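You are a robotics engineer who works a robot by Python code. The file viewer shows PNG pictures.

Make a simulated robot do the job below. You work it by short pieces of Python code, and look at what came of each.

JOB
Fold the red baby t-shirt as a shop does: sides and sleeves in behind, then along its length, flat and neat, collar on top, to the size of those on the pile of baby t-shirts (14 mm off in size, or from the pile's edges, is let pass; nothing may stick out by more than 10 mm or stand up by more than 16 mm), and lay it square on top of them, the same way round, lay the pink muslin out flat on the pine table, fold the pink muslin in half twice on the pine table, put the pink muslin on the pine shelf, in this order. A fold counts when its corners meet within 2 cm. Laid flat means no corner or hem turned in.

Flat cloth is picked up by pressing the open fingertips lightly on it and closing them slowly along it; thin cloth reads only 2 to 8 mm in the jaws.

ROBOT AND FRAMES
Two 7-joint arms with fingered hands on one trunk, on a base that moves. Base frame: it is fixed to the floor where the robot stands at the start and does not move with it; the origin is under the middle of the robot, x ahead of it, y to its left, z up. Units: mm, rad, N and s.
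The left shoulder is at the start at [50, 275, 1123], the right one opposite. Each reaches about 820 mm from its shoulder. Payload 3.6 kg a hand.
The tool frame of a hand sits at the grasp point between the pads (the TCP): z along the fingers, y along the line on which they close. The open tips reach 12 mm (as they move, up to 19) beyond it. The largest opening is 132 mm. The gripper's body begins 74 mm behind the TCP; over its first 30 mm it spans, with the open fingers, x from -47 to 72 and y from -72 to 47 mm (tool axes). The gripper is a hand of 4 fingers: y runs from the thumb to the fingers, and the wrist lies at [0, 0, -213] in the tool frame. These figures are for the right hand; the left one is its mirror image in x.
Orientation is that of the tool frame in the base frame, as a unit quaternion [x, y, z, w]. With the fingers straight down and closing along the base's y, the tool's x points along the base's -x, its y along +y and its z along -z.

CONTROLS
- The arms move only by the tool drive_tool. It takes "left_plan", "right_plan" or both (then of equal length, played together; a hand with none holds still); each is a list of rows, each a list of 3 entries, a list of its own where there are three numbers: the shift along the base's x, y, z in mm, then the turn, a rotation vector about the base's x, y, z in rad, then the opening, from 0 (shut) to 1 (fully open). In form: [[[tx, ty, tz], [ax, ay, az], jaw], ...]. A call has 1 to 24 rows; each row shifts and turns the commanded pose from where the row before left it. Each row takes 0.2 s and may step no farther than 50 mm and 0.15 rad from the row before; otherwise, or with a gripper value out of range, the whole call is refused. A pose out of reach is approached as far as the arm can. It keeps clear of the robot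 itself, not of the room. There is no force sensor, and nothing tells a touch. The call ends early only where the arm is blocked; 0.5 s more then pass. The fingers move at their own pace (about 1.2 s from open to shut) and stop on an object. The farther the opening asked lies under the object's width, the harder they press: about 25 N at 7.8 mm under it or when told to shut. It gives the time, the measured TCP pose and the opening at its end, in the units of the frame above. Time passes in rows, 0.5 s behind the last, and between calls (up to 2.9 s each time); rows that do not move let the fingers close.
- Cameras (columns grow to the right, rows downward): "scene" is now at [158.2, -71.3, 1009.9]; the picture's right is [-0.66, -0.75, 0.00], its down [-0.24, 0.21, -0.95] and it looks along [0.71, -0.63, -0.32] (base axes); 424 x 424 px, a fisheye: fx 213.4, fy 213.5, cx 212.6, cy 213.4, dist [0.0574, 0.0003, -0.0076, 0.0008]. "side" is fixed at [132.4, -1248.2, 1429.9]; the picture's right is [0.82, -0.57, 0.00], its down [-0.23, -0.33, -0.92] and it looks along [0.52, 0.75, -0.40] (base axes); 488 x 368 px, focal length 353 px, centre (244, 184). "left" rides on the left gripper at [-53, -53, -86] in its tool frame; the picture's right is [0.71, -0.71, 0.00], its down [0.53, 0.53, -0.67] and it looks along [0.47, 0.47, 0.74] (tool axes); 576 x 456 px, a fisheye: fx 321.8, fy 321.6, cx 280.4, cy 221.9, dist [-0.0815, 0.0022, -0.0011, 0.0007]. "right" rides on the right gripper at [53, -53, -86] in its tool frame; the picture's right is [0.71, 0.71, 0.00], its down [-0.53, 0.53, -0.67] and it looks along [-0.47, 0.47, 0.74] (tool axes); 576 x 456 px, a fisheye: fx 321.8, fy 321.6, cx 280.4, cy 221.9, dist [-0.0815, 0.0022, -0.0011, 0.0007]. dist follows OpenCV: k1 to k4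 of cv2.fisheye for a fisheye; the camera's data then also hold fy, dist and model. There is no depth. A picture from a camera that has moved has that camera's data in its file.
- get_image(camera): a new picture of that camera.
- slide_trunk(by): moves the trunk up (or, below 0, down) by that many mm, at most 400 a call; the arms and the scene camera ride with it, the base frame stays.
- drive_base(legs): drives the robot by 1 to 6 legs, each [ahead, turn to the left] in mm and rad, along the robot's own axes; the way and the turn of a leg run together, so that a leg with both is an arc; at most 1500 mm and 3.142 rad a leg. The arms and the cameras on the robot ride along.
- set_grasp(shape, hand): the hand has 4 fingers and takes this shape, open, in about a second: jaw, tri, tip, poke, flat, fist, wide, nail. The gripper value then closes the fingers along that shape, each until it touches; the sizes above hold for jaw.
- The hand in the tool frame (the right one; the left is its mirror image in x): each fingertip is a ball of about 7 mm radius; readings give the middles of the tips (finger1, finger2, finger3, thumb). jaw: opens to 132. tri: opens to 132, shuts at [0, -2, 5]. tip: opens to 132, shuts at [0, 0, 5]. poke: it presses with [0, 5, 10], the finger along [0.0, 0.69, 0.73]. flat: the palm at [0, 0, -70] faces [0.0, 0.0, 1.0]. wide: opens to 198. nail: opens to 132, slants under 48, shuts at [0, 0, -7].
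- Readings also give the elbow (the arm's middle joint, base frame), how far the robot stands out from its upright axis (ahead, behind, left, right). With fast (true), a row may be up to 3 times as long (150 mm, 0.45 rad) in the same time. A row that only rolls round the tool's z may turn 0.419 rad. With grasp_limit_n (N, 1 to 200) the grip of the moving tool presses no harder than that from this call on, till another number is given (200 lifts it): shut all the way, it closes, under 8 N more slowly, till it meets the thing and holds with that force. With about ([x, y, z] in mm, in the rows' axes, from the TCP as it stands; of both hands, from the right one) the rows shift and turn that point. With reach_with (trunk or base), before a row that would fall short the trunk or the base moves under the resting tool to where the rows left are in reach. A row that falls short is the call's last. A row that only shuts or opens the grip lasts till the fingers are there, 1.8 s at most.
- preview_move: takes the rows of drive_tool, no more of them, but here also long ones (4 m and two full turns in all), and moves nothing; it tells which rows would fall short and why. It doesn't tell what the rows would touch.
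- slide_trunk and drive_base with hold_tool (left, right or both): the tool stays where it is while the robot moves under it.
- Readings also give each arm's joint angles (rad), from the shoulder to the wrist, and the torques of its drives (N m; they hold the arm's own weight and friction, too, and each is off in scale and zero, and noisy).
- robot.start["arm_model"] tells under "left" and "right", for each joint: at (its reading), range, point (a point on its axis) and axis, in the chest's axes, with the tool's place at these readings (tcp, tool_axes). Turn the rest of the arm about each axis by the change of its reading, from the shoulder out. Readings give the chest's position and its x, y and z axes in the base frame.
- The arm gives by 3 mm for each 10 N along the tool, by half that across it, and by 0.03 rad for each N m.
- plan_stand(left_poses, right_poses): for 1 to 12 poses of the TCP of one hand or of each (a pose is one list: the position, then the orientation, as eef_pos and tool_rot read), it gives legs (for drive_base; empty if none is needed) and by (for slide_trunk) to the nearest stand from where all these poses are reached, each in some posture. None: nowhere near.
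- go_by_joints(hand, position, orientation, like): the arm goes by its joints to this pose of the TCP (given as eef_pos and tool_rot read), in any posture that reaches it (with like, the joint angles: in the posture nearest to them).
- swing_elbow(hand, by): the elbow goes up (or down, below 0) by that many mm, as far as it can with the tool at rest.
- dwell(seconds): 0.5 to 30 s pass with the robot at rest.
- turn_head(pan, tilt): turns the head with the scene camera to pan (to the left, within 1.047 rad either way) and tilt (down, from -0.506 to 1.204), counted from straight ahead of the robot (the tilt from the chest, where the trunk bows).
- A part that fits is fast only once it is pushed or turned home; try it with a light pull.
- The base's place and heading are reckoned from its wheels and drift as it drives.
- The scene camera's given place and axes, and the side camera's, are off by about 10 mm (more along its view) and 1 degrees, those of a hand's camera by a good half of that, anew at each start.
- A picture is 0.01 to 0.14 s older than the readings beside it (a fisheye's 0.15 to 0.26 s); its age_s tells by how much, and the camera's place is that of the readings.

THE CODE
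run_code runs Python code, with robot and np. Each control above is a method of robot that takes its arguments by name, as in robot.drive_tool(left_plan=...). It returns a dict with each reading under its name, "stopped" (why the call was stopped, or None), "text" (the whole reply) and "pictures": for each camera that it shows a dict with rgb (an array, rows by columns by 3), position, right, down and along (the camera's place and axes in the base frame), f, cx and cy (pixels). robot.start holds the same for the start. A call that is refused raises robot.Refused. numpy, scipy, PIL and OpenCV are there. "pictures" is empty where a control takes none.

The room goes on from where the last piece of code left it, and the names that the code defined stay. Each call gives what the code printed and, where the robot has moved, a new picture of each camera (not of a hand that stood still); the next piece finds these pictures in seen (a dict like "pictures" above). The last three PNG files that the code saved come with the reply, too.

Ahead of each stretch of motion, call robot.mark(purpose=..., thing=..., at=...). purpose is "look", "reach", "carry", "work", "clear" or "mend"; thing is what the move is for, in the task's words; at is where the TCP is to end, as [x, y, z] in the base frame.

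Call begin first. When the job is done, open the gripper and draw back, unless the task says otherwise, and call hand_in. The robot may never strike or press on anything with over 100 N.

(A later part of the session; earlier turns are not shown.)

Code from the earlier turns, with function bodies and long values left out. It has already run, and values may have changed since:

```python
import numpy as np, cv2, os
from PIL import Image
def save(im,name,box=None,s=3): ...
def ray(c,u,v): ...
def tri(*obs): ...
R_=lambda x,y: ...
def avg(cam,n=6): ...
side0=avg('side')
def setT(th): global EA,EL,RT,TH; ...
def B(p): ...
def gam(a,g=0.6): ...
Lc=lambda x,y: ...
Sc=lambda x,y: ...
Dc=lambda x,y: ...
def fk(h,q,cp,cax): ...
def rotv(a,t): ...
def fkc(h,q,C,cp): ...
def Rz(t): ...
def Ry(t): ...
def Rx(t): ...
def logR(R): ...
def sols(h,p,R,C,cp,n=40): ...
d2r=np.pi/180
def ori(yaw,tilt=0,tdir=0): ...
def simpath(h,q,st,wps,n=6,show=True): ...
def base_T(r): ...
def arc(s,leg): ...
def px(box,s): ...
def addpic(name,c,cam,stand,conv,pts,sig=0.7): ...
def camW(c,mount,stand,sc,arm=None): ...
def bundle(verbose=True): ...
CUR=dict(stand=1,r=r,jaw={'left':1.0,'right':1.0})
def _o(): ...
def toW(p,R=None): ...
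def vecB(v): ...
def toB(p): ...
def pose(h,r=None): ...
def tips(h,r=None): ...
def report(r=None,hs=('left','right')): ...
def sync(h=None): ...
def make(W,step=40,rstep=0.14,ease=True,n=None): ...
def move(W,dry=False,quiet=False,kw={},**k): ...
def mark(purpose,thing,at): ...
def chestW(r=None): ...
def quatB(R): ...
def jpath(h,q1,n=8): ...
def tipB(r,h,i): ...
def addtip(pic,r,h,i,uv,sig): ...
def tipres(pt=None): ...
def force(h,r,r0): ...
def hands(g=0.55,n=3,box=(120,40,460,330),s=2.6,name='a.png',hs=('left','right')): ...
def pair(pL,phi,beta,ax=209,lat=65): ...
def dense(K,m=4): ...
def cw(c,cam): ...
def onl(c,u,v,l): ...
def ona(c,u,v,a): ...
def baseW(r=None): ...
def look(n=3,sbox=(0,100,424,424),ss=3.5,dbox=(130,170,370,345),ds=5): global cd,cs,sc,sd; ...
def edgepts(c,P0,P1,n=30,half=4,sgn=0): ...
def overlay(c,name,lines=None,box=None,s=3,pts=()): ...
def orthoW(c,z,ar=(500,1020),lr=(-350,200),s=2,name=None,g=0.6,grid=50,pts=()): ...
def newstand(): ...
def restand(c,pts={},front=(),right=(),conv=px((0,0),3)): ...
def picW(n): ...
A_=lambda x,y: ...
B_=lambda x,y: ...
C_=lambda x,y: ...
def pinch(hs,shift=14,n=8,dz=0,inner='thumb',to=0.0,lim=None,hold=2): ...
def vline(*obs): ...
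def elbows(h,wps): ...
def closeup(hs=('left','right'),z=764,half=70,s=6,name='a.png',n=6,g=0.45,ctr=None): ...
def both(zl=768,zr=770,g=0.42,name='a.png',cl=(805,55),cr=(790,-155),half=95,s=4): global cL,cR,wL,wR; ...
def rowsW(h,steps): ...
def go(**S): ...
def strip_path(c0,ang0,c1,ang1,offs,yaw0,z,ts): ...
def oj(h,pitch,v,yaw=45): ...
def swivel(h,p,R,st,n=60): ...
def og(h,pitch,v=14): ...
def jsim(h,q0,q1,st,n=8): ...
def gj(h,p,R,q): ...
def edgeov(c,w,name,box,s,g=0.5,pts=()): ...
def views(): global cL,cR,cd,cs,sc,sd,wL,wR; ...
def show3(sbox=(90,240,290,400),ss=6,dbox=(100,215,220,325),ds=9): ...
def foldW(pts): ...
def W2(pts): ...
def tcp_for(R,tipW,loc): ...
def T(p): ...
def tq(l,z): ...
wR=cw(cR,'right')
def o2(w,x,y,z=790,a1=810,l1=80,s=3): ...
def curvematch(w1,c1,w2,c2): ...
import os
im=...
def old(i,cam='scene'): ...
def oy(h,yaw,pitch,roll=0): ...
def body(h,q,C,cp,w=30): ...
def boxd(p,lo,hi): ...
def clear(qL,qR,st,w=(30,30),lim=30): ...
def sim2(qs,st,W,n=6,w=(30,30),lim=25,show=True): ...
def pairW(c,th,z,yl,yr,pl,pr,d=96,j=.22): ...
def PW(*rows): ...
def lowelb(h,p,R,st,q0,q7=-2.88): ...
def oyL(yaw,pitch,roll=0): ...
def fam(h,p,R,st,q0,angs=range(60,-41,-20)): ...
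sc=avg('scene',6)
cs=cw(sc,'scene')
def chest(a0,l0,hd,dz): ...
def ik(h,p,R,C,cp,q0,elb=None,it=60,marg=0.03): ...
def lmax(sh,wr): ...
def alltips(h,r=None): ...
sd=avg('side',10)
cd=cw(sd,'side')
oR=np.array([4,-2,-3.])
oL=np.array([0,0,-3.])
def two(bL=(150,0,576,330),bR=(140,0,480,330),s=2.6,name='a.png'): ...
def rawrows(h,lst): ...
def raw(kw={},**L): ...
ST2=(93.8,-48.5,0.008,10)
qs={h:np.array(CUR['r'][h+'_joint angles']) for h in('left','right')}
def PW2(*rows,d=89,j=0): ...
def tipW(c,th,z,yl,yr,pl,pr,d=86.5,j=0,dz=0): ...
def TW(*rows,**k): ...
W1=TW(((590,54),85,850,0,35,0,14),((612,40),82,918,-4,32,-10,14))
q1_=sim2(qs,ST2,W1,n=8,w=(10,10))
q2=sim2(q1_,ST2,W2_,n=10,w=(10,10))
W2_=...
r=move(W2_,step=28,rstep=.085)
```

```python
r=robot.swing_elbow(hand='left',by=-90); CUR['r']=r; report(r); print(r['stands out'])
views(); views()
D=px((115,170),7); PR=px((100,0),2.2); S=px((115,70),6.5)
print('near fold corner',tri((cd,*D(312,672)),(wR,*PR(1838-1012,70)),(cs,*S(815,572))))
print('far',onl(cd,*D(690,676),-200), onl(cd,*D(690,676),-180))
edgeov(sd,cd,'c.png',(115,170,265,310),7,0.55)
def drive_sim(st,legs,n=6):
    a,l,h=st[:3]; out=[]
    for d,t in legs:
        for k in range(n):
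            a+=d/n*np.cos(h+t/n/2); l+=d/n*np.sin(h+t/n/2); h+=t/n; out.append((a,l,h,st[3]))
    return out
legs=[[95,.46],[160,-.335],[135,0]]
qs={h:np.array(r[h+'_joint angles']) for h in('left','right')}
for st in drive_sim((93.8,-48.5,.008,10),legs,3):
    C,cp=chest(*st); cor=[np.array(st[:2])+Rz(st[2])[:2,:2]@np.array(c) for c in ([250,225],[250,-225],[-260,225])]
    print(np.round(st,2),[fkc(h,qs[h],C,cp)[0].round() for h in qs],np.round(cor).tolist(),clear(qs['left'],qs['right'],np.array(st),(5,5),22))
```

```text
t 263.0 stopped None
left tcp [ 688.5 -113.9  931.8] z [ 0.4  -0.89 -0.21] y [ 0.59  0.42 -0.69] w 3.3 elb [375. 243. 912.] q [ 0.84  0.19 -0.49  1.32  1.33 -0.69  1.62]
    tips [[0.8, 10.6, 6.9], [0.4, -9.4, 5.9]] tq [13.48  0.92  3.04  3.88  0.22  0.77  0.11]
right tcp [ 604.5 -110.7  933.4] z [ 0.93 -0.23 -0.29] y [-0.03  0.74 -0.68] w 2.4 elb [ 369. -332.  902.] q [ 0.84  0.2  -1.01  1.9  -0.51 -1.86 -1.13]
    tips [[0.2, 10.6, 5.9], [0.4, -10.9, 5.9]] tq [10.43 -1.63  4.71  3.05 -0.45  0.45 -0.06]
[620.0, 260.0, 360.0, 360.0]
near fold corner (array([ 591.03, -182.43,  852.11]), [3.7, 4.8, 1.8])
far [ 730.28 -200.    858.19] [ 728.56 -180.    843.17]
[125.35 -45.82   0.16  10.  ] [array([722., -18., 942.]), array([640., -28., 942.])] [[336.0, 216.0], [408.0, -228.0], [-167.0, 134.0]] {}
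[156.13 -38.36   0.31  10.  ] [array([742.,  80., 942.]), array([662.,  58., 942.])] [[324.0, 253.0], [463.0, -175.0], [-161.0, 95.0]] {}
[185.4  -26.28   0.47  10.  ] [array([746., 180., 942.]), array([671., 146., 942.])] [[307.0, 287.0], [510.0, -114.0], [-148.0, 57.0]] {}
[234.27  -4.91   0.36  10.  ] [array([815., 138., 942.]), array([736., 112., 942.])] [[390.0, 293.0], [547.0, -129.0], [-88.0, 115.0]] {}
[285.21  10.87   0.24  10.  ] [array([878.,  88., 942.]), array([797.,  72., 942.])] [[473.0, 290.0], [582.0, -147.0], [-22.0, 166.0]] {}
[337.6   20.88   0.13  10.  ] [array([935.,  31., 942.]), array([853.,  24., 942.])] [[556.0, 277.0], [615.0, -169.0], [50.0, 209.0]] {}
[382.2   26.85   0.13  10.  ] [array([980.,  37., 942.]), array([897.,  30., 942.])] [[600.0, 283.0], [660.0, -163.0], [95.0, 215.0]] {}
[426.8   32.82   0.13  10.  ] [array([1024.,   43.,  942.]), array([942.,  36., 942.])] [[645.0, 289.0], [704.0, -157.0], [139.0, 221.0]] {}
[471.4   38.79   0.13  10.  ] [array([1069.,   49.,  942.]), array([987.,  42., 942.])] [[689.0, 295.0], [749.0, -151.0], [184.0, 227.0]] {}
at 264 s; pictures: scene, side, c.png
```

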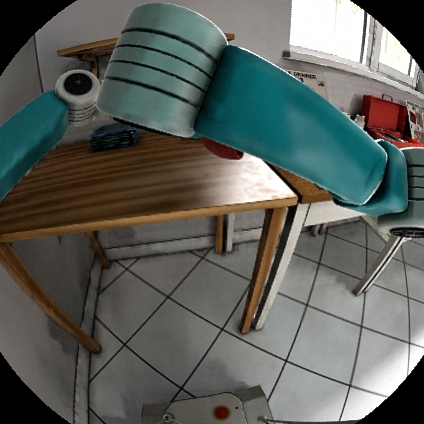

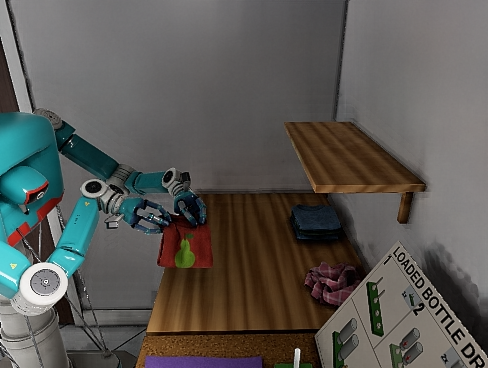

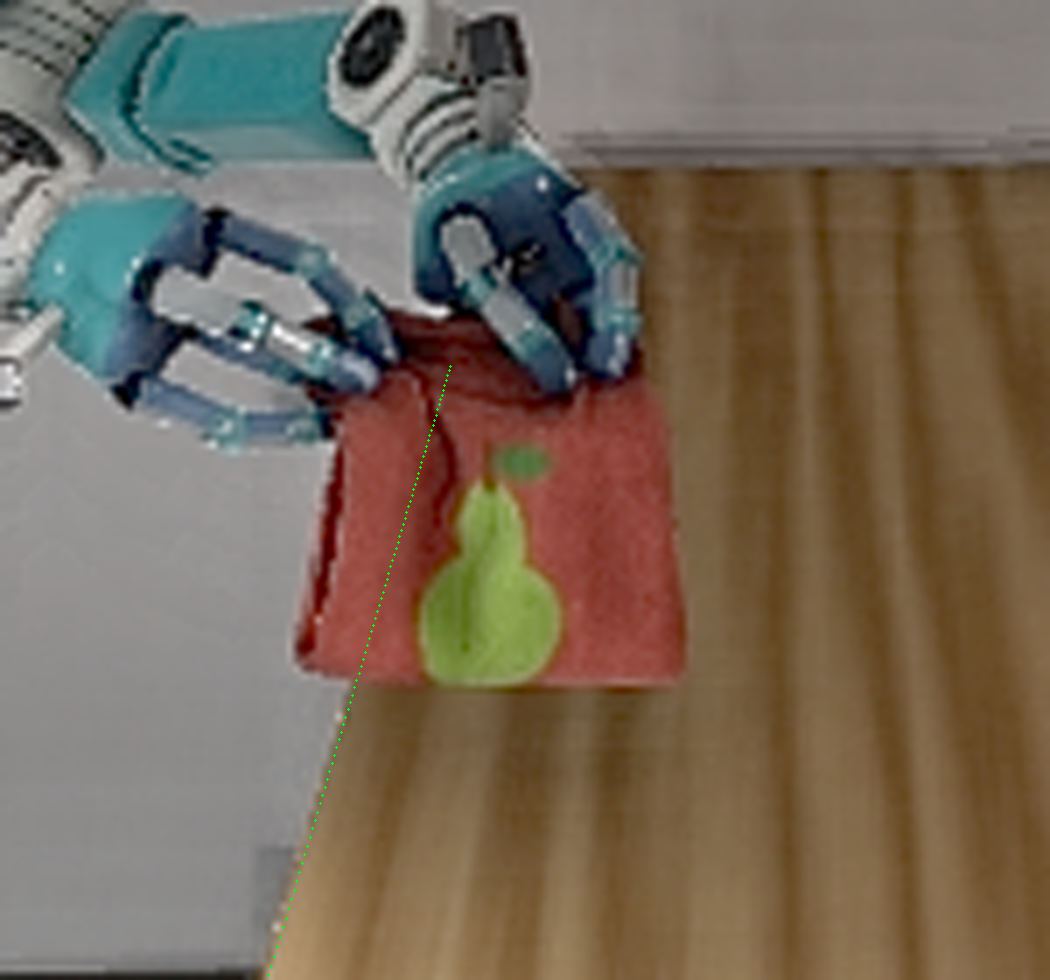

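```python
ST3=(471,39,.133,10)
WP_=TW(((1066,125),0,918,-59,-9,20,19),((1066,160),0,880,-60,-10,25,23),((1066,188),-2,842,-60,-10,30,27))
q2=sim2(qs,ST3,WP_,w=(5,5),lim=30)
C,cp=chest(93.8,-48.5,.008,10); x,R,pts,_=fkc('left',qs['left'],C,cp)
F=fam('left',x,R,(93.8,-48.5,.008,10),qs['left'],angs=(20,0))
for a in F:
    print(a); sim2(dict(qs,left=a[2]),ST3,{'left':WP_['left']},w=(5,5),lim=-50)
```

```text
l [1106.  130.  917.] err 0 elb [730. 392. 947.] wr [1002.  303.  991.] [ 0.93  0.29 -0.43  1.1   1.48 -0.87  1.47]
r [1021.  124.  917.] err 0 elb [ 777. -124.  929.] wr [820. 156. 987.] [ 0.96 -0.04 -0.97  1.44 -0.48 -1.73 -1.02]
      {'Lhand-Rfing': 19, 'Lup-wallL': 6, 'Lfing-Rfing': 23, 'Lcam-brL': 25, 'Lfore-wallL': 20}
l [1107.  165.  880.] err 0 elb [729. 402. 949.] wr [1009.  333.  970.] [ 0.93  0.33 -0.44  1.01  1.52 -0.94  1.37]
r [1021.  159.  879.] err 0 elb [761. -87. 936.] wr [827. 194. 963.] [ 0.99 -0.17 -0.96  1.19 -0.45 -1.65 -0.94]
      {'Lup-wallL': -4, 'Lfore-wallL': 10, 'Lhand-Rfing': 17, 'Lfing-Rfing': 23}
l [1107.  191.  842.] err 0 elb [729. 405. 951.] wr [1014.  352.  949.] [ 0.93  0.34 -0.45  0.92  1.52 -0.97  1.31]
r [1022.  188.  842.] err 0 elb [745. -54. 948.] wr [833. 222. 939.] [ 1.03 -0.29 -0.94  0.92 -0.42 -1.53 -0.86]
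      {'Lup-wallL': -7, 'Lfore-wallL': 7, 'Lhand-Rfing': 12, 'Lfing-Rfing': 20, 'Rfing-pile': 3, 'Lfing-pile': 4}
(20, array([355., 203., 896.]), array([ 0.78,  0.02, -0.25,  1.32,  1.15, -0.88,  1.53]))
l [1106.  130.  917.] err 0 elb [725. 358. 929.] wr [1002.  303.  991.] [ 0.89  0.15 -0.19  1.1   1.26 -1.02  1.43]
      {}
l [1107.  165.  880.] err 0 elb [725. 373. 933.] wr [1009.  333.  970.] [ 0.89  0.2  -0.19  1.01  1.29 -1.08  1.34]
      {}
l [1107.  191.  842.] err 0 elb [726. 380. 936.] wr [1014.  352.  949.] [ 0.9   0.23 -0.2   0.92  1.28 -1.1   1.28]
      {}
(0, array([336., 151., 891.]), array([ 0.75, -0.18,  0.03,  1.32,  0.96, -1.07,  1.4 ]))
l [1106.  130.  917.] err 0 elb [721. 316. 922.] wr [1002.  303.  991.] [ 0.88 -0.01  0.1   1.1   1.02 -1.18  1.35]
      {}
l [1107.  165.  880.] err 0 elb [723. 335. 924.] wr [1009.  333.  970.] [ 0.89  0.05  0.1   1.01  1.04 -1.22  1.27]
      {}
l [1107.  191.  842.] err 0 elb [725. 347. 928.] wr [1014.  352.  949.] [ 0.89  0.09  0.09  0.92  1.02 -1.23  1.22]
      {}
at 264 s; pictures: none, as the robot has not moved
```

```python
r=robot.swing_elbow(hand='left',by=-40); CUR['r']=r; report(r,('left',)); print(r['text'][-300:])
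qs={h:np.array(r[h+'_joint angles']) for h in('left','right')}
sim2(qs,ST3,{'left':WP_['left']},w=(5,5),lim=-50);
```

```text
t 264.4 stopped None
left tcp [ 688.5 -114.1  932.5] z [ 0.4  -0.89 -0.2 ] y [ 0.59  0.42 -0.69] w 3.3 elb [357. 205. 894.] q [ 0.78  0.04 -0.27  1.32  1.17 -0.86  1.54]
    tips [[0.8, 10.6, 6.9], [0.4, -9.4, 5.9]] tq [12.81  0.02  1.55  4.49  0.19  0.71  0.09]
.0, 902.1]
trunk travel left (down, up): [-385.0, 290.0]
robot x, y, heading: [52.2, -91.8, -0.598]
stands out: [620.0, 260.0, 350.0, 360.0]
chest position: [60.1, -98.3, 1108.4]
chest axes: [[0.8254, -0.5628, -0.0452], [0.5634, 0.8262, 0.0], [0.0373, -0.0254, 0.999]]
head pan, tilt: [-0.199, 0.649]
l [1106.  130.  917.] err 0 elb [725. 361. 931.] wr [1002.  303.  991.] [ 0.89  0.17 -0.21  1.1   1.28 -1.01  1.43]
      {}
l [1107.  165.  880.] err 0 elb [725. 375. 934.] wr [1009.  333.  970.] [ 0.89  0.21 -0.21  1.01  1.31 -1.06  1.35]
      {}
l [1107.  191.  842.] err 0 elb [726. 382. 937.] wr [1014.  352.  949.] [ 0.9   0.24 -0.22  0.92  1.3  -1.09  1.28]
      {}
at 265 s; pictures: scene, side
```

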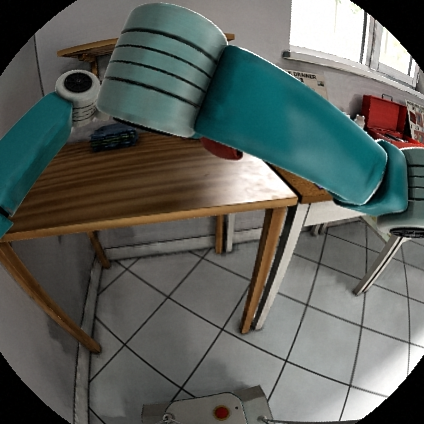

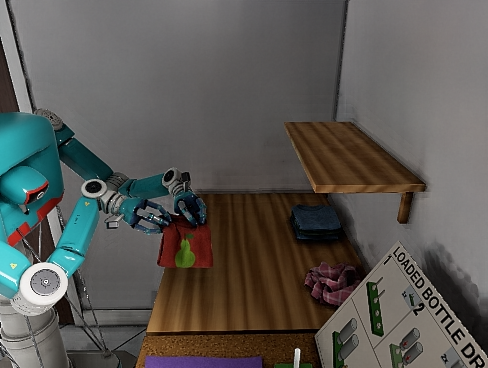

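```python
WP_=TW(((1066,125),0,918,-58,-9,18,19),((1066,160),0,880,-58,-9,23,23),((1066,188),-2,842,-58,-9,28,27))
for ST3 in [(476,18,.19,10),(480,5,.21,10)]:
    print(ST3); q2=sim2(qs,ST3,WP_,w=(5,5),lim=25)
legs=[[130,.19],[262,.0]]
print(np.round(drive_sim((93.8,-48.5,.008,10),legs,3),2))
```

```text
(476, 18, 0.19, 10)
l [1106.  130.  917.] err 0 elb [716. 345. 934.] wr [998. 303. 983.] [ 0.91  0.14 -0.2   1.04  1.34 -1.    1.35]
r [1021.  124.  917.] err 0 elb [ 790. -126.  929.] wr [820. 156. 987.] [ 0.96 -0.05 -0.96  1.42 -0.5  -1.77 -1.01]
      {'Lhand-Rfing': 18, 'Lfing-Rfing': 23, 'Lcam-brL': 25}
l [1106.  165.  879.] err 0 elb [715. 359. 936.] wr [1002.  332.  963.] [ 0.91  0.18 -0.2   0.96  1.35 -1.05  1.29]
r [1021.  159.  879.] err 0 elb [773. -93. 935.] wr [826. 190. 963.] [ 0.99 -0.17 -0.95  1.19 -0.47 -1.68 -0.93]
      {'Lhand-Rfing': 14, 'Lfing-Rfing': 22}
l [1106.  191.  842.] err 0 elb [717. 365. 941.] wr [1006.  352.  943.] [ 0.92  0.21 -0.22  0.85  1.34 -1.07  1.22]
r [1021.  188.  842.] err 0 elb [756. -61. 948.] wr [832. 219. 939.] [ 1.03 -0.28 -0.92  0.92 -0.43 -1.55 -0.85]
      {'Lhand-Rfing': 9, 'Lfing-Rfing': 19, 'Lfing-pile': 2, 'Rfing-pile': 4}
(480, 5, 0.21, 10)
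l [1106.  130.  917.] err 0 elb [714. 337. 936.] wr [998. 303. 983.] [ 0.92  0.14 -0.2   1.03  1.36 -1.02  1.33]
r [1021.  124.  917.] err 0 elb [ 795. -127.  931.] wr [820. 156. 987.] [ 0.97 -0.07 -0.96  1.4  -0.51 -1.78 -1.  ]
      {'Lhand-Rfing': 18, 'Lfing-Rfing': 23, 'Lcam-brL': 25}
l [1106.  165.  879.] err 0 elb [714. 351. 939.] wr [1002.  332.  963.] [ 0.92  0.19 -0.2   0.94  1.37 -1.06  1.26]
r [1021.  159.  879.] err 0 elb [777. -94. 938.] wr [826. 190. 963.] [ 1.   -0.19 -0.94  1.15 -0.47 -1.68 -0.92]
      {'Lhand-Rfing': 14, 'Lfing-Rfing': 22}
l [1106.  191.  842.] err 0 elb [716. 356. 945.] wr [1006.  352.  943.] [ 0.94  0.21 -0.21  0.82  1.36 -1.08  1.19]
r [1021.  188.  842.] err 0 elb [759. -61. 952.] wr [832. 219. 939.] [ 1.05 -0.31 -0.91  0.87 -0.43 -1.55 -0.83]
      {'Lhand-Rfing': 9, 'Lfing-Rfing': 19, 'Lfing-pile': 2, 'Rfing-pile': 4}
[[137.1  -46.78   0.07  10.  ]
 [180.2  -42.33   0.13  10.  ]
 [222.94 -35.15   0.2   10.  ]
 [308.57 -17.97   0.2   10.  ]
 [394.19  -0.79   0.2   10.  ]
 [479.82  16.39   0.2   10.  ]]
at 265 s; pictures: none, as the robot has not moved
```

```python
sid=sorted(int(f.split('_')[0]) for f in os.listdir('pics') if f.endswith('_side.png'))
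out=[]
for i in sid:
    im=old(i,'side'); out.append((i,int((im[250:368,60:150].astype(int)@[1,1,1]).std())))
cand=[i for i in sid if 1925<=i<=1990]; print(cand[:12])
im=np.mean([old(i,'side') for i in cand[:3]],0).astype(np.uint8)
fake=dict(sd,rgb=im)
pts=[(225+65*np.cos(t),-45.5+65*np.sin(t),750) for t in np.linspace(0,6.28,13)]+[(225+x,-45.5,750) for x in (80,100,120)]
edgeov(fake,cd,'a.png',(0,200,200,368),7,0.55,pts)
early=[i for i in sid if 120<i<260]; im2=old(early[len(early)//2],'side'); Image.fromarray(cv2.resize(gam(im2,.55),None,fx=2.5,fy=2.5,interpolation=cv2.INTER_CUBIC)).save('b.png')
```

```text
Traceback (most recent call last):
  File "code165", line 4, in <module>
    im=old(i,'side'); out.append((i,int((im[250:368,60:150].astype(int)@[1,1,1]).std())))
  File "code125", line 1, in old
    def old(i,cam='scene'): return np.array(Image.open(f'pics/{i}_{cam}.png').convert('RGB'))
                                            ~~~~~~~~~~^^^^^^^^^^^^^^^^^^^^^^^
FileNotFoundError: [Errno 2] No such file or directory: 'pics/0_side.png'
at 265 s; pictures: none, as the robot has not moved
```

```python
sid=[i for i in sid if os.path.exists(f'pics/{i}_side.png')]
cand=[i for i in sid if 1925<=i<=1990]; print(cand[:12])
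im=np.mean([old(i,'side') for i in cand[:3]],0).astype(np.uint8)
fake=dict(sd,rgb=im)
pts=[(225+65*np.cos(t),-45.5+65*np.sin(t),750) for t in np.linspace(0,6.28,13)]+[(225+x,-45.5,750) for x in (80,100,120)]
edgeov(fake,cd,'a.png',(0,200,200,368),7,0.55,pts)
early=[i for i in sid if 120<i<260]; im2=old(early[len(early)//2],'side'); Image.fromarray(cv2.resize(gam(im2,.55),None,fx=2.5,fy=2.5,interpolation=cv2.INTER_CUBIC)).save('b.png')
```

```text
[1926, 1950, 1951, 1952, 1953, 1954, 1955, 1956, 1957, 1958, 1959, 1960]
at 265 s; pictures: a.png, b.png
```

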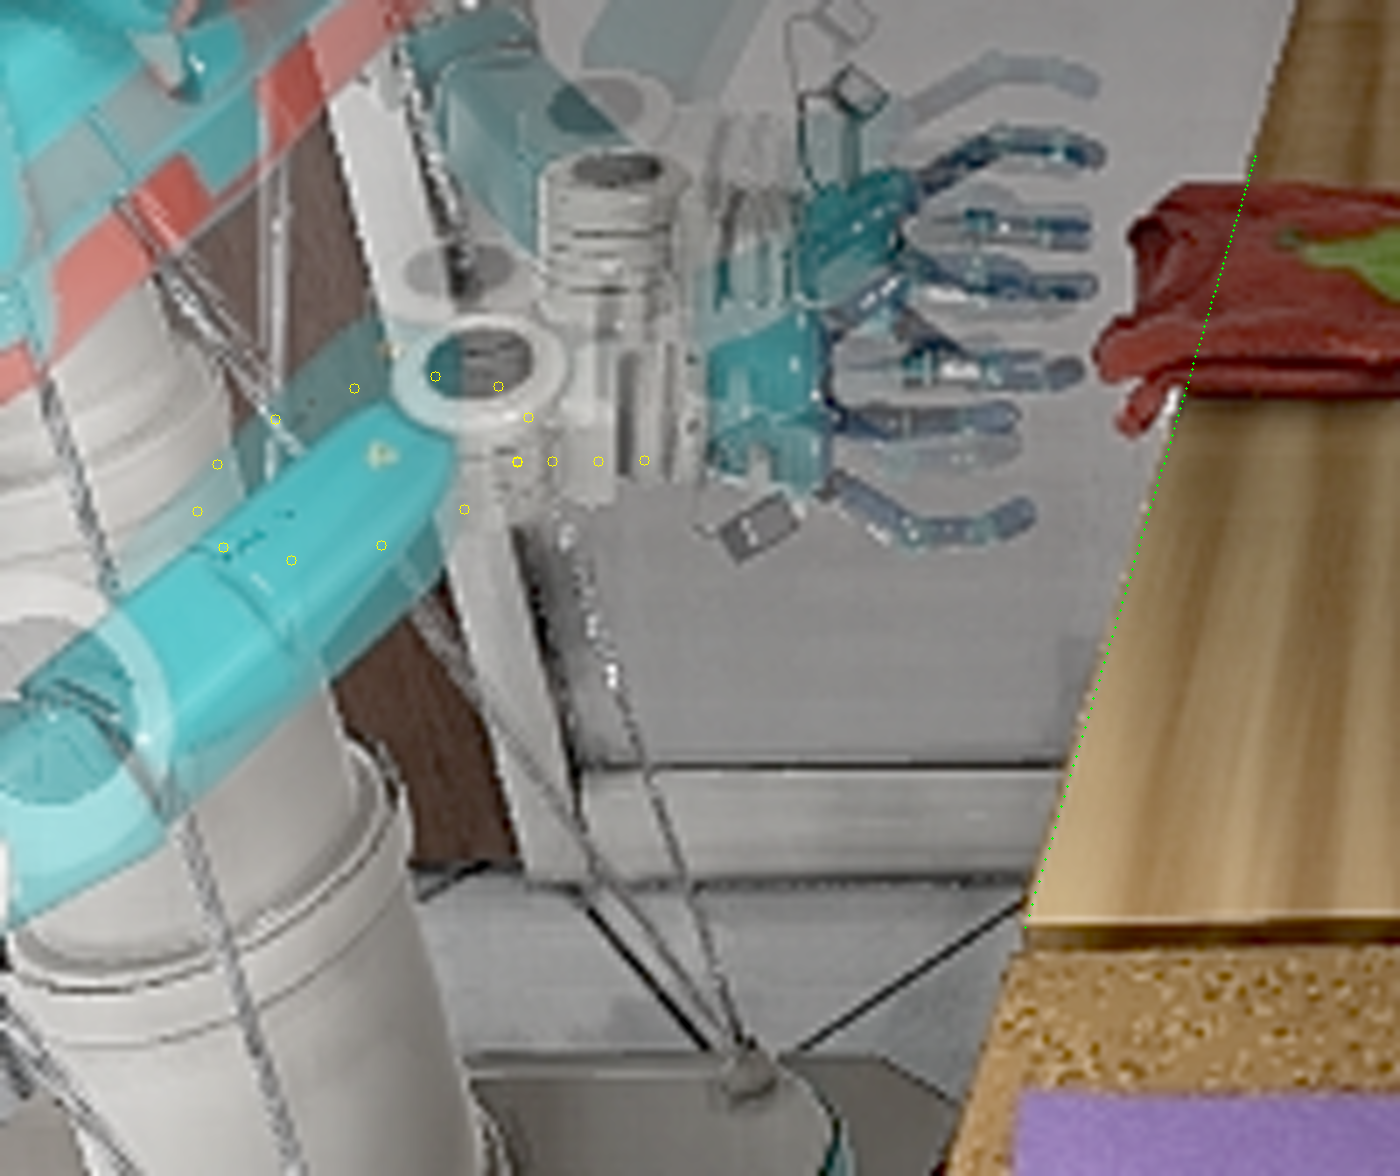

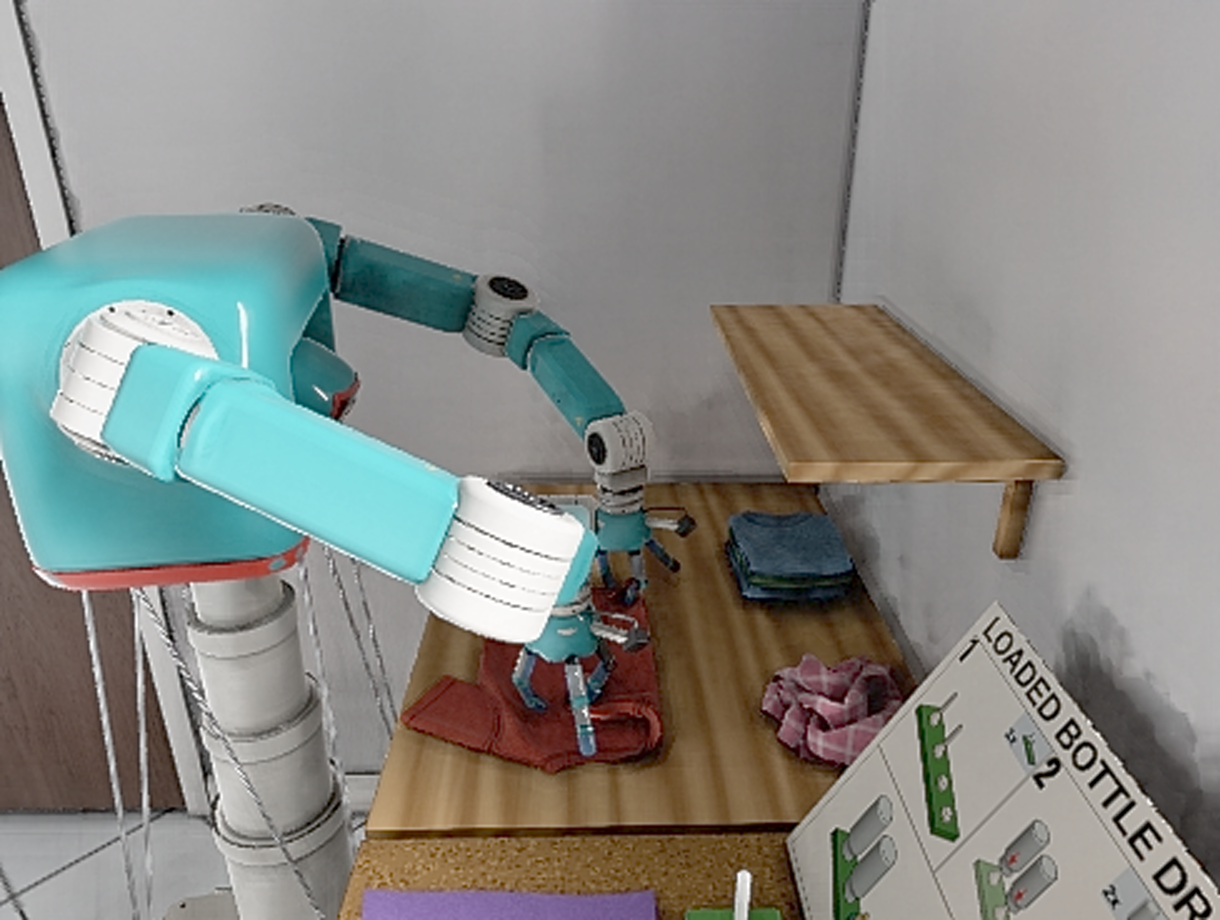

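```python
sd=avg('side',10); cd=cw(sd,'side'); sc=avg('scene',6); cs=cw(sc,'scene')
save(gam(sd['rgb'],0.55),'a.png',(0,190,150,368),7)
save(gam(sc['rgb'],0.55),'b.png',(110,370,320,424),7)
im=old(early[len(early)//2],'side'); save(gam(im,0.55),'c.png',(0,190,180,368),7)
print([f for f in os.listdir('pics') if f.startswith('0')], robot.start['robot x, y, heading'])
save(gam(side0['rgb'],0.55),'d.png',(0,100,250,368),5)
```

```text
['001_scene.png', '088_left.png', '090_right.png', '092_side.json', '083_left.json', '053_scene.png', '014_right.json', '001_right.png', '056_right.png', '015_right.json', '083_right.json', '061_scene.json', '016_right.json', '002_side.png', '070_left.json', '092_scene.png', '036_scene.png', '074_left.png', '070_left.png', '092_right.png', '044_left.png', '083_side.png', '056_right.json', '058_right.png', '063_scene.png', '083_scene.json', '099_right.png', '043_left.json', '009_scene.png', '000_scene.png', '071_left.png', '062_scene.png', '002_side.json', '013_scene.png', '003_side.png', '030_right.json', '039_right.json', '005_side.png', '053_scene.json', '051_scene.json', '031_scene.json', '010_scene.png', '097_left.png', '076_scene.json', '000_left.json', '045_left.json', '011_scene.png', '078_scene.json', '018_right.png', '072_left.png', '001_right.json', '015_right.png', '036_scene.json', '086_left.json', '048_side.json', '000_left.png', '009_scene.json', '074_left.json', '018_side.png', '056_scene.png', '030_scene.json', '058_right.json', '096_left.json', '068_right.json', '083_left.png', '039_right.png', '004_side.json', '030_left.png', '089_right.png', '038_right.png', '011_scene.json', '069_right.json', '075_left.png', '049_side.json', '080_side.png', '051_left.json', '021_left.json', '062_scene.json', '066_right.png', '079_scene.png',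 '033_scene.png', '000_scene.json', '030_side.json', '051_side.png', '043_left.png', '083_side.json', '099_right.json', '020_left.png', '059_right.json', '059_right.png', '044_left.json', '056_side.png', '004_side.png', '083_scene.png', '040_right.png', '005_side.json', '098_right.png', '053_right.png', '006_side.json', '001_side.png', '001_side.json', '026_scene.png', '095_left.png', '034_scene.png', '003_side.json', '082_side.json', '037_right.png', '086_left.png', '013_scene.json', '018_left.png', '073_left.json', '016_right.png', '088_left.json', '051_right.json', '026_scene.json', '087_left.json', '045_left.png', '089_right.json', '026_right.json', '072_left.json', '023_side.json', '051_scene.png', '000_right.png', '068_right.png', '077_scene.png', '073_left.png', '018_right.json', '053_left.png', '035_scene.json', '077_scene.json', '006_side.png', '020_left.json', '065_right.png', '001_left.png', '030_side.png', '087_left.png', '042_left.png', '041_left.json', '007_side.json', '060_right.png', '092_side.png', '007_side.png', '046_left.json', '096_left.png', '079_scene.json', '067_right.png', '040_right.json', '053_left.json', '053_right.json', '091_right.json', '001_left.json', '018_left.json', '014_right.png', '030_scene.png', '081_side.png', '022_left.json', '018_side.json', '026_right.png', '076_scene.png', '026_side.png', '049_side.png', '032_scene.png', '026_left.json', '046_left.png', '080_side.json', '082_side.png', '065_right.json', '018_scene.json', '018_scene.png', '042_left.json', '047_side.json', '053_side.json', '056_left.json', '053_side.png', '056_side.json', '008_scene.png', '019_left.json', '051_left.png', '030_left.json', '041_left.png', '092_left.json', '092_left.png', '037_right.json', '095_left.json', '078_scene.png', '075_left.json', '019_left.png',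 '071_left.json', '030_right.png', '032_scene.json', '051_side.json', '023_side.png', '060_right.json', '033_scene.json', '010_scene.json', '091_right.png', '066_right.json', '012_scene.png', '057_right.json', '000_side.json', '031_scene.png', '051_right.png', '090_right.json', '057_right.png', '022_left.png', '083_right.png', '056_scene.json', '063_scene.json', '008_scene.json', '097_left.json', '081_side.json', '034_scene.json', '056_left.png', '098_right.json', '038_right.json', '067_right.json', '021_left.png', '048_side.png', '092_right.json', '047_side.png', '026_left.png', '026_side.json', '061_scene.png', '035_scene.png', '001_scene.json', '000_right.json', '000_side.png', '012_scene.json', '092_scene.json', '069_right.png'] [3.0, 1.4, 0.004]
at 265 s; pictures: b.png, c.png, d.png
```

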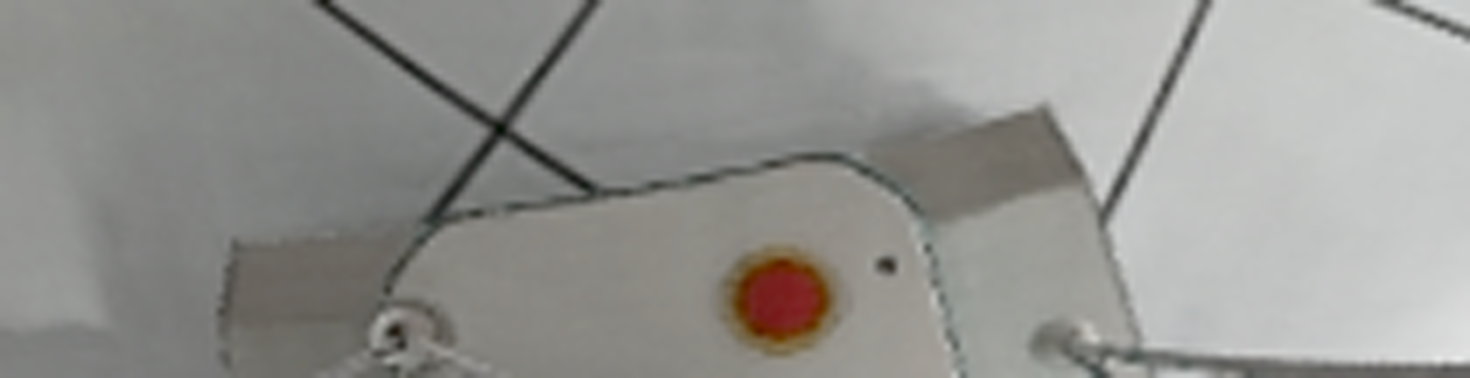

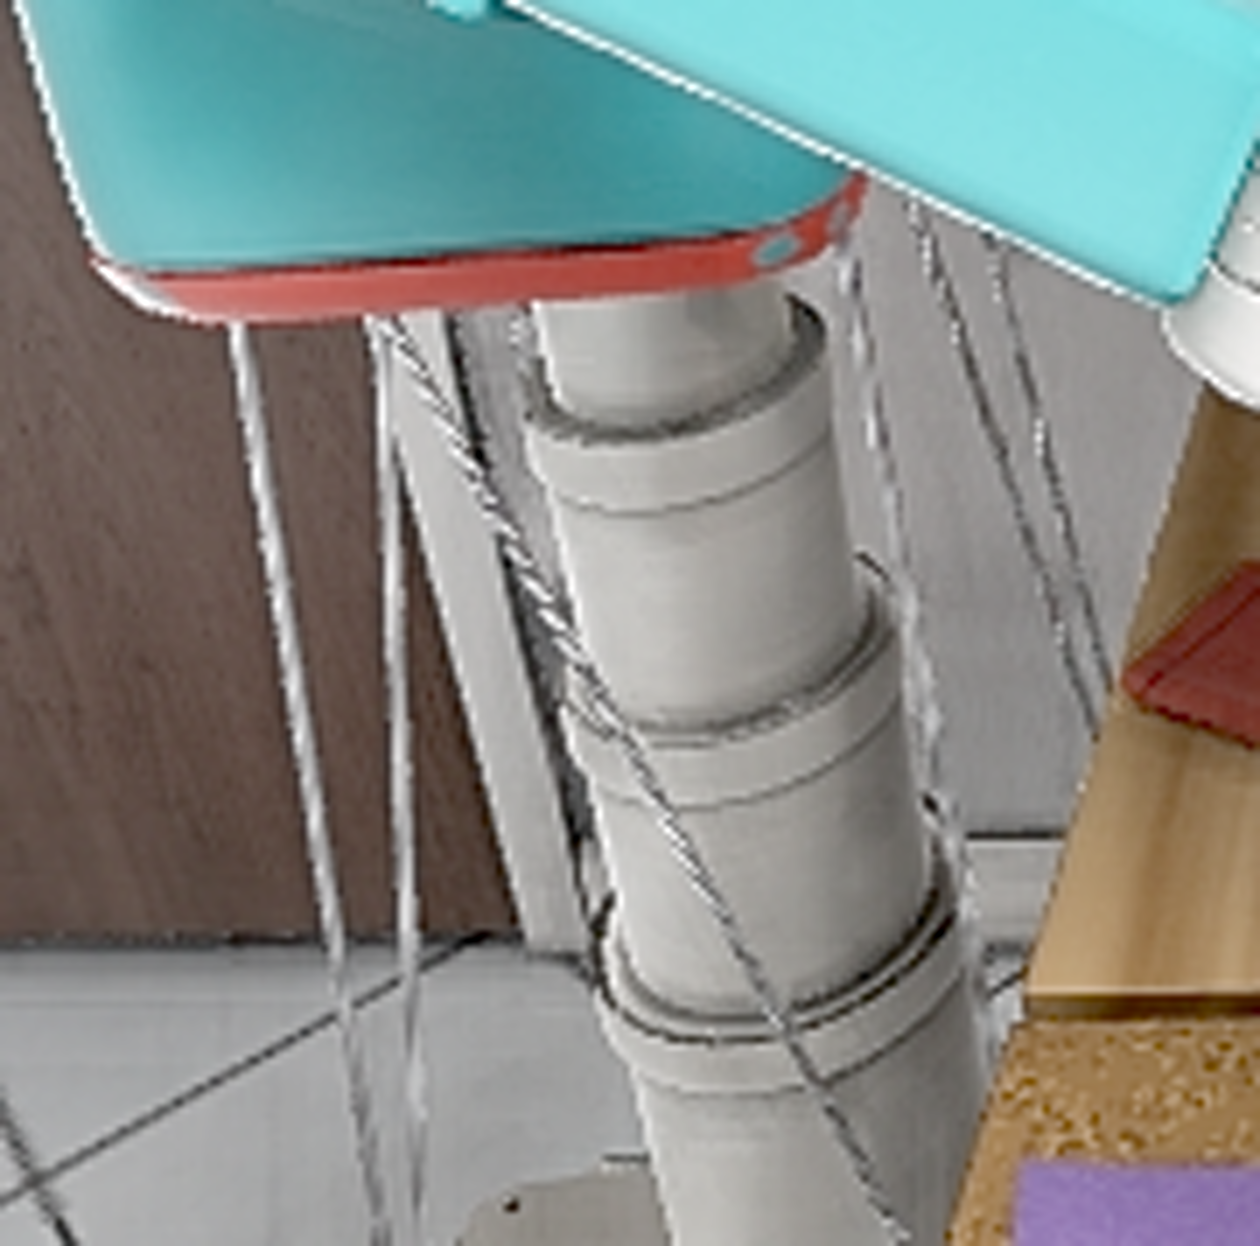

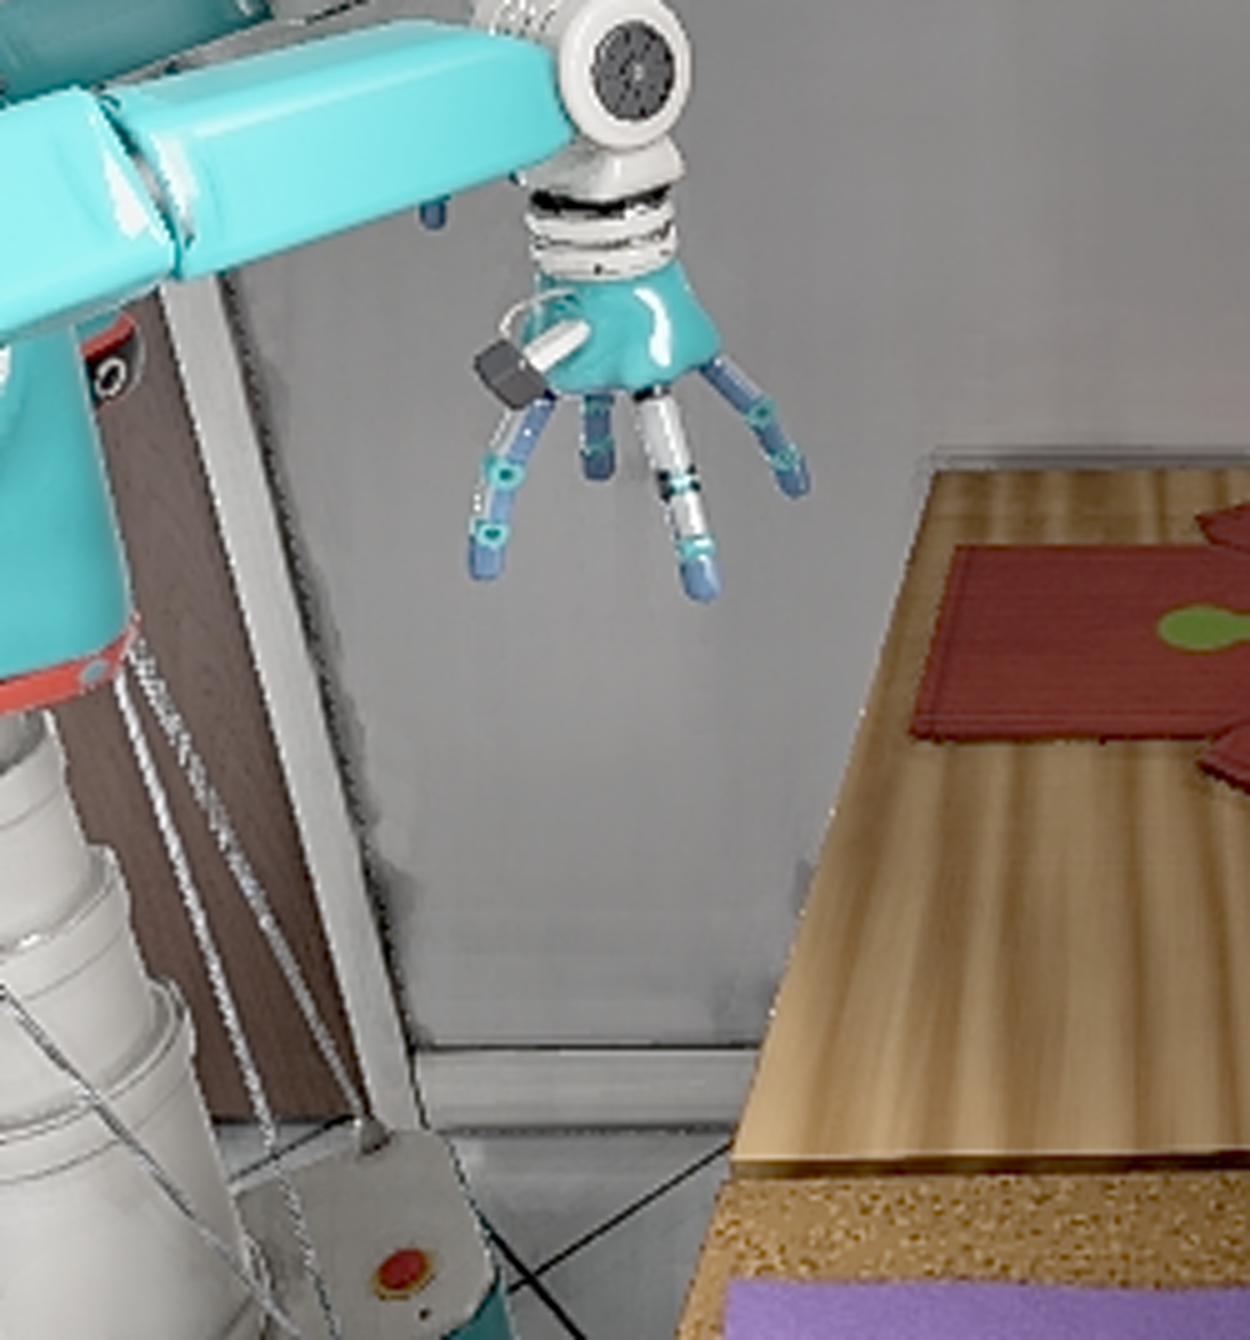

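```python
A1=tri((cs,*px((110,370),7)(405,335)),(cd,106.4,352.9)); print('anchor',A1,A1[0][:2]-[93.8,-48.5])
E=px((0,200),7)
for l in (-48.5,-10): 
    top=onl(cd,*E(150,255),l); print('top',top,top[0]-93.8)
    t=(750-A1[0][2])/(top[2]-A1[0][2]); print('at 750',A1[0]+(top-A1[0])*t-[93.8,-48.5,0])
for uv in [(230,420),(350,700),(410,810)]:
    d=ray(cd,*E(*uv)); p=np.array(cd['position']); c=np.array([93.8,-48.5]); t=((c-p[:2])@d[:2])/(d[:2]@d[:2]); x=p+d*t; print('column',x.round(),np.linalg.norm(x[:2]-c).round())
```

```text
anchor (array([277.1 ,  60.59, 254.45]), [1.0, 1.0]) [183.3  109.09]
top [160.06 -48.5  858.71] 66.26094354536788
at 750 [ 87.32  19.63 750.  ]
top [132.78 -10.   834.73] 38.97736608512885
at 750 [ 60.05  48.81 750.  ]
column [147. -11. 749.] 65.0
column [160.  -4. 581.] 80.0
column [171.   2. 506.] 92.0
at 265 s; pictures: none, as the robot has not moved
```

```python
legs=[[130,.185],[250,0]]; st=drive_sim((93.8,-48.5,.008,10),legs,6)[-1]; print(st)
C,cp=chest(*st); end=fkc('left',qs['left'],C,cp)[0]; print(end)
mark('carry','red baby t-shirt',end-[0,0,9])
r=robot.drive_base(legs=legs); CUR['r']=r; sync(); report(); print(baseW(),r['stands out'])
views(); views(); overlay(cs,'a.png'); two(bL=(0,0,576,456),bR=(0,0,576,456),s=1.7,name='b.png'); edgeov(sd,cd,'c.png',(220,130,400,290),7,0.55,alltips('left')+alltips('right'))
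```

```text
(np.float64(468.3230915703923), np.float64(12.475955169603079), 0.19299999999999998, 10)
[1064.62   58.87  942.73]
t 267.5 stopped None
left tcp [1066.5   60.8  932.1] z [ 0.56 -0.8  -0.21] y [ 0.5   0.52 -0.69] w 3.3 elb [681. 313. 894.] q [ 0.78  0.04 -0.27  1.32  1.16 -0.87  1.55]
    tips [[0.8, 10.6, 6.9], [0.4, -9.4, 5.9]] tq [13.11 -0.79  1.85  4.02  0.31  0.71  0.03]
right tcp [983.1  48.7 933.1] z [ 0.95 -0.06 -0.29] y [-0.16  0.72 -0.68] w 2.4 elb [ 794. -213.  902.] q [ 0.84  0.2  -1.01  1.9  -0.51 -1.86 -1.13]
    tips [[1.0, 9.9, 5.7], [0.4, -10.9, 5.9]] tq [10.79 -1.1   4.42  2.97 -0.38  0.48 -0.01]
[470.24  10.85   0.19] [620.0, 260.0, 350.0, 360.0]
at 270 s; pictures: scene, right, left, side, a.png, b.png, c.png
```

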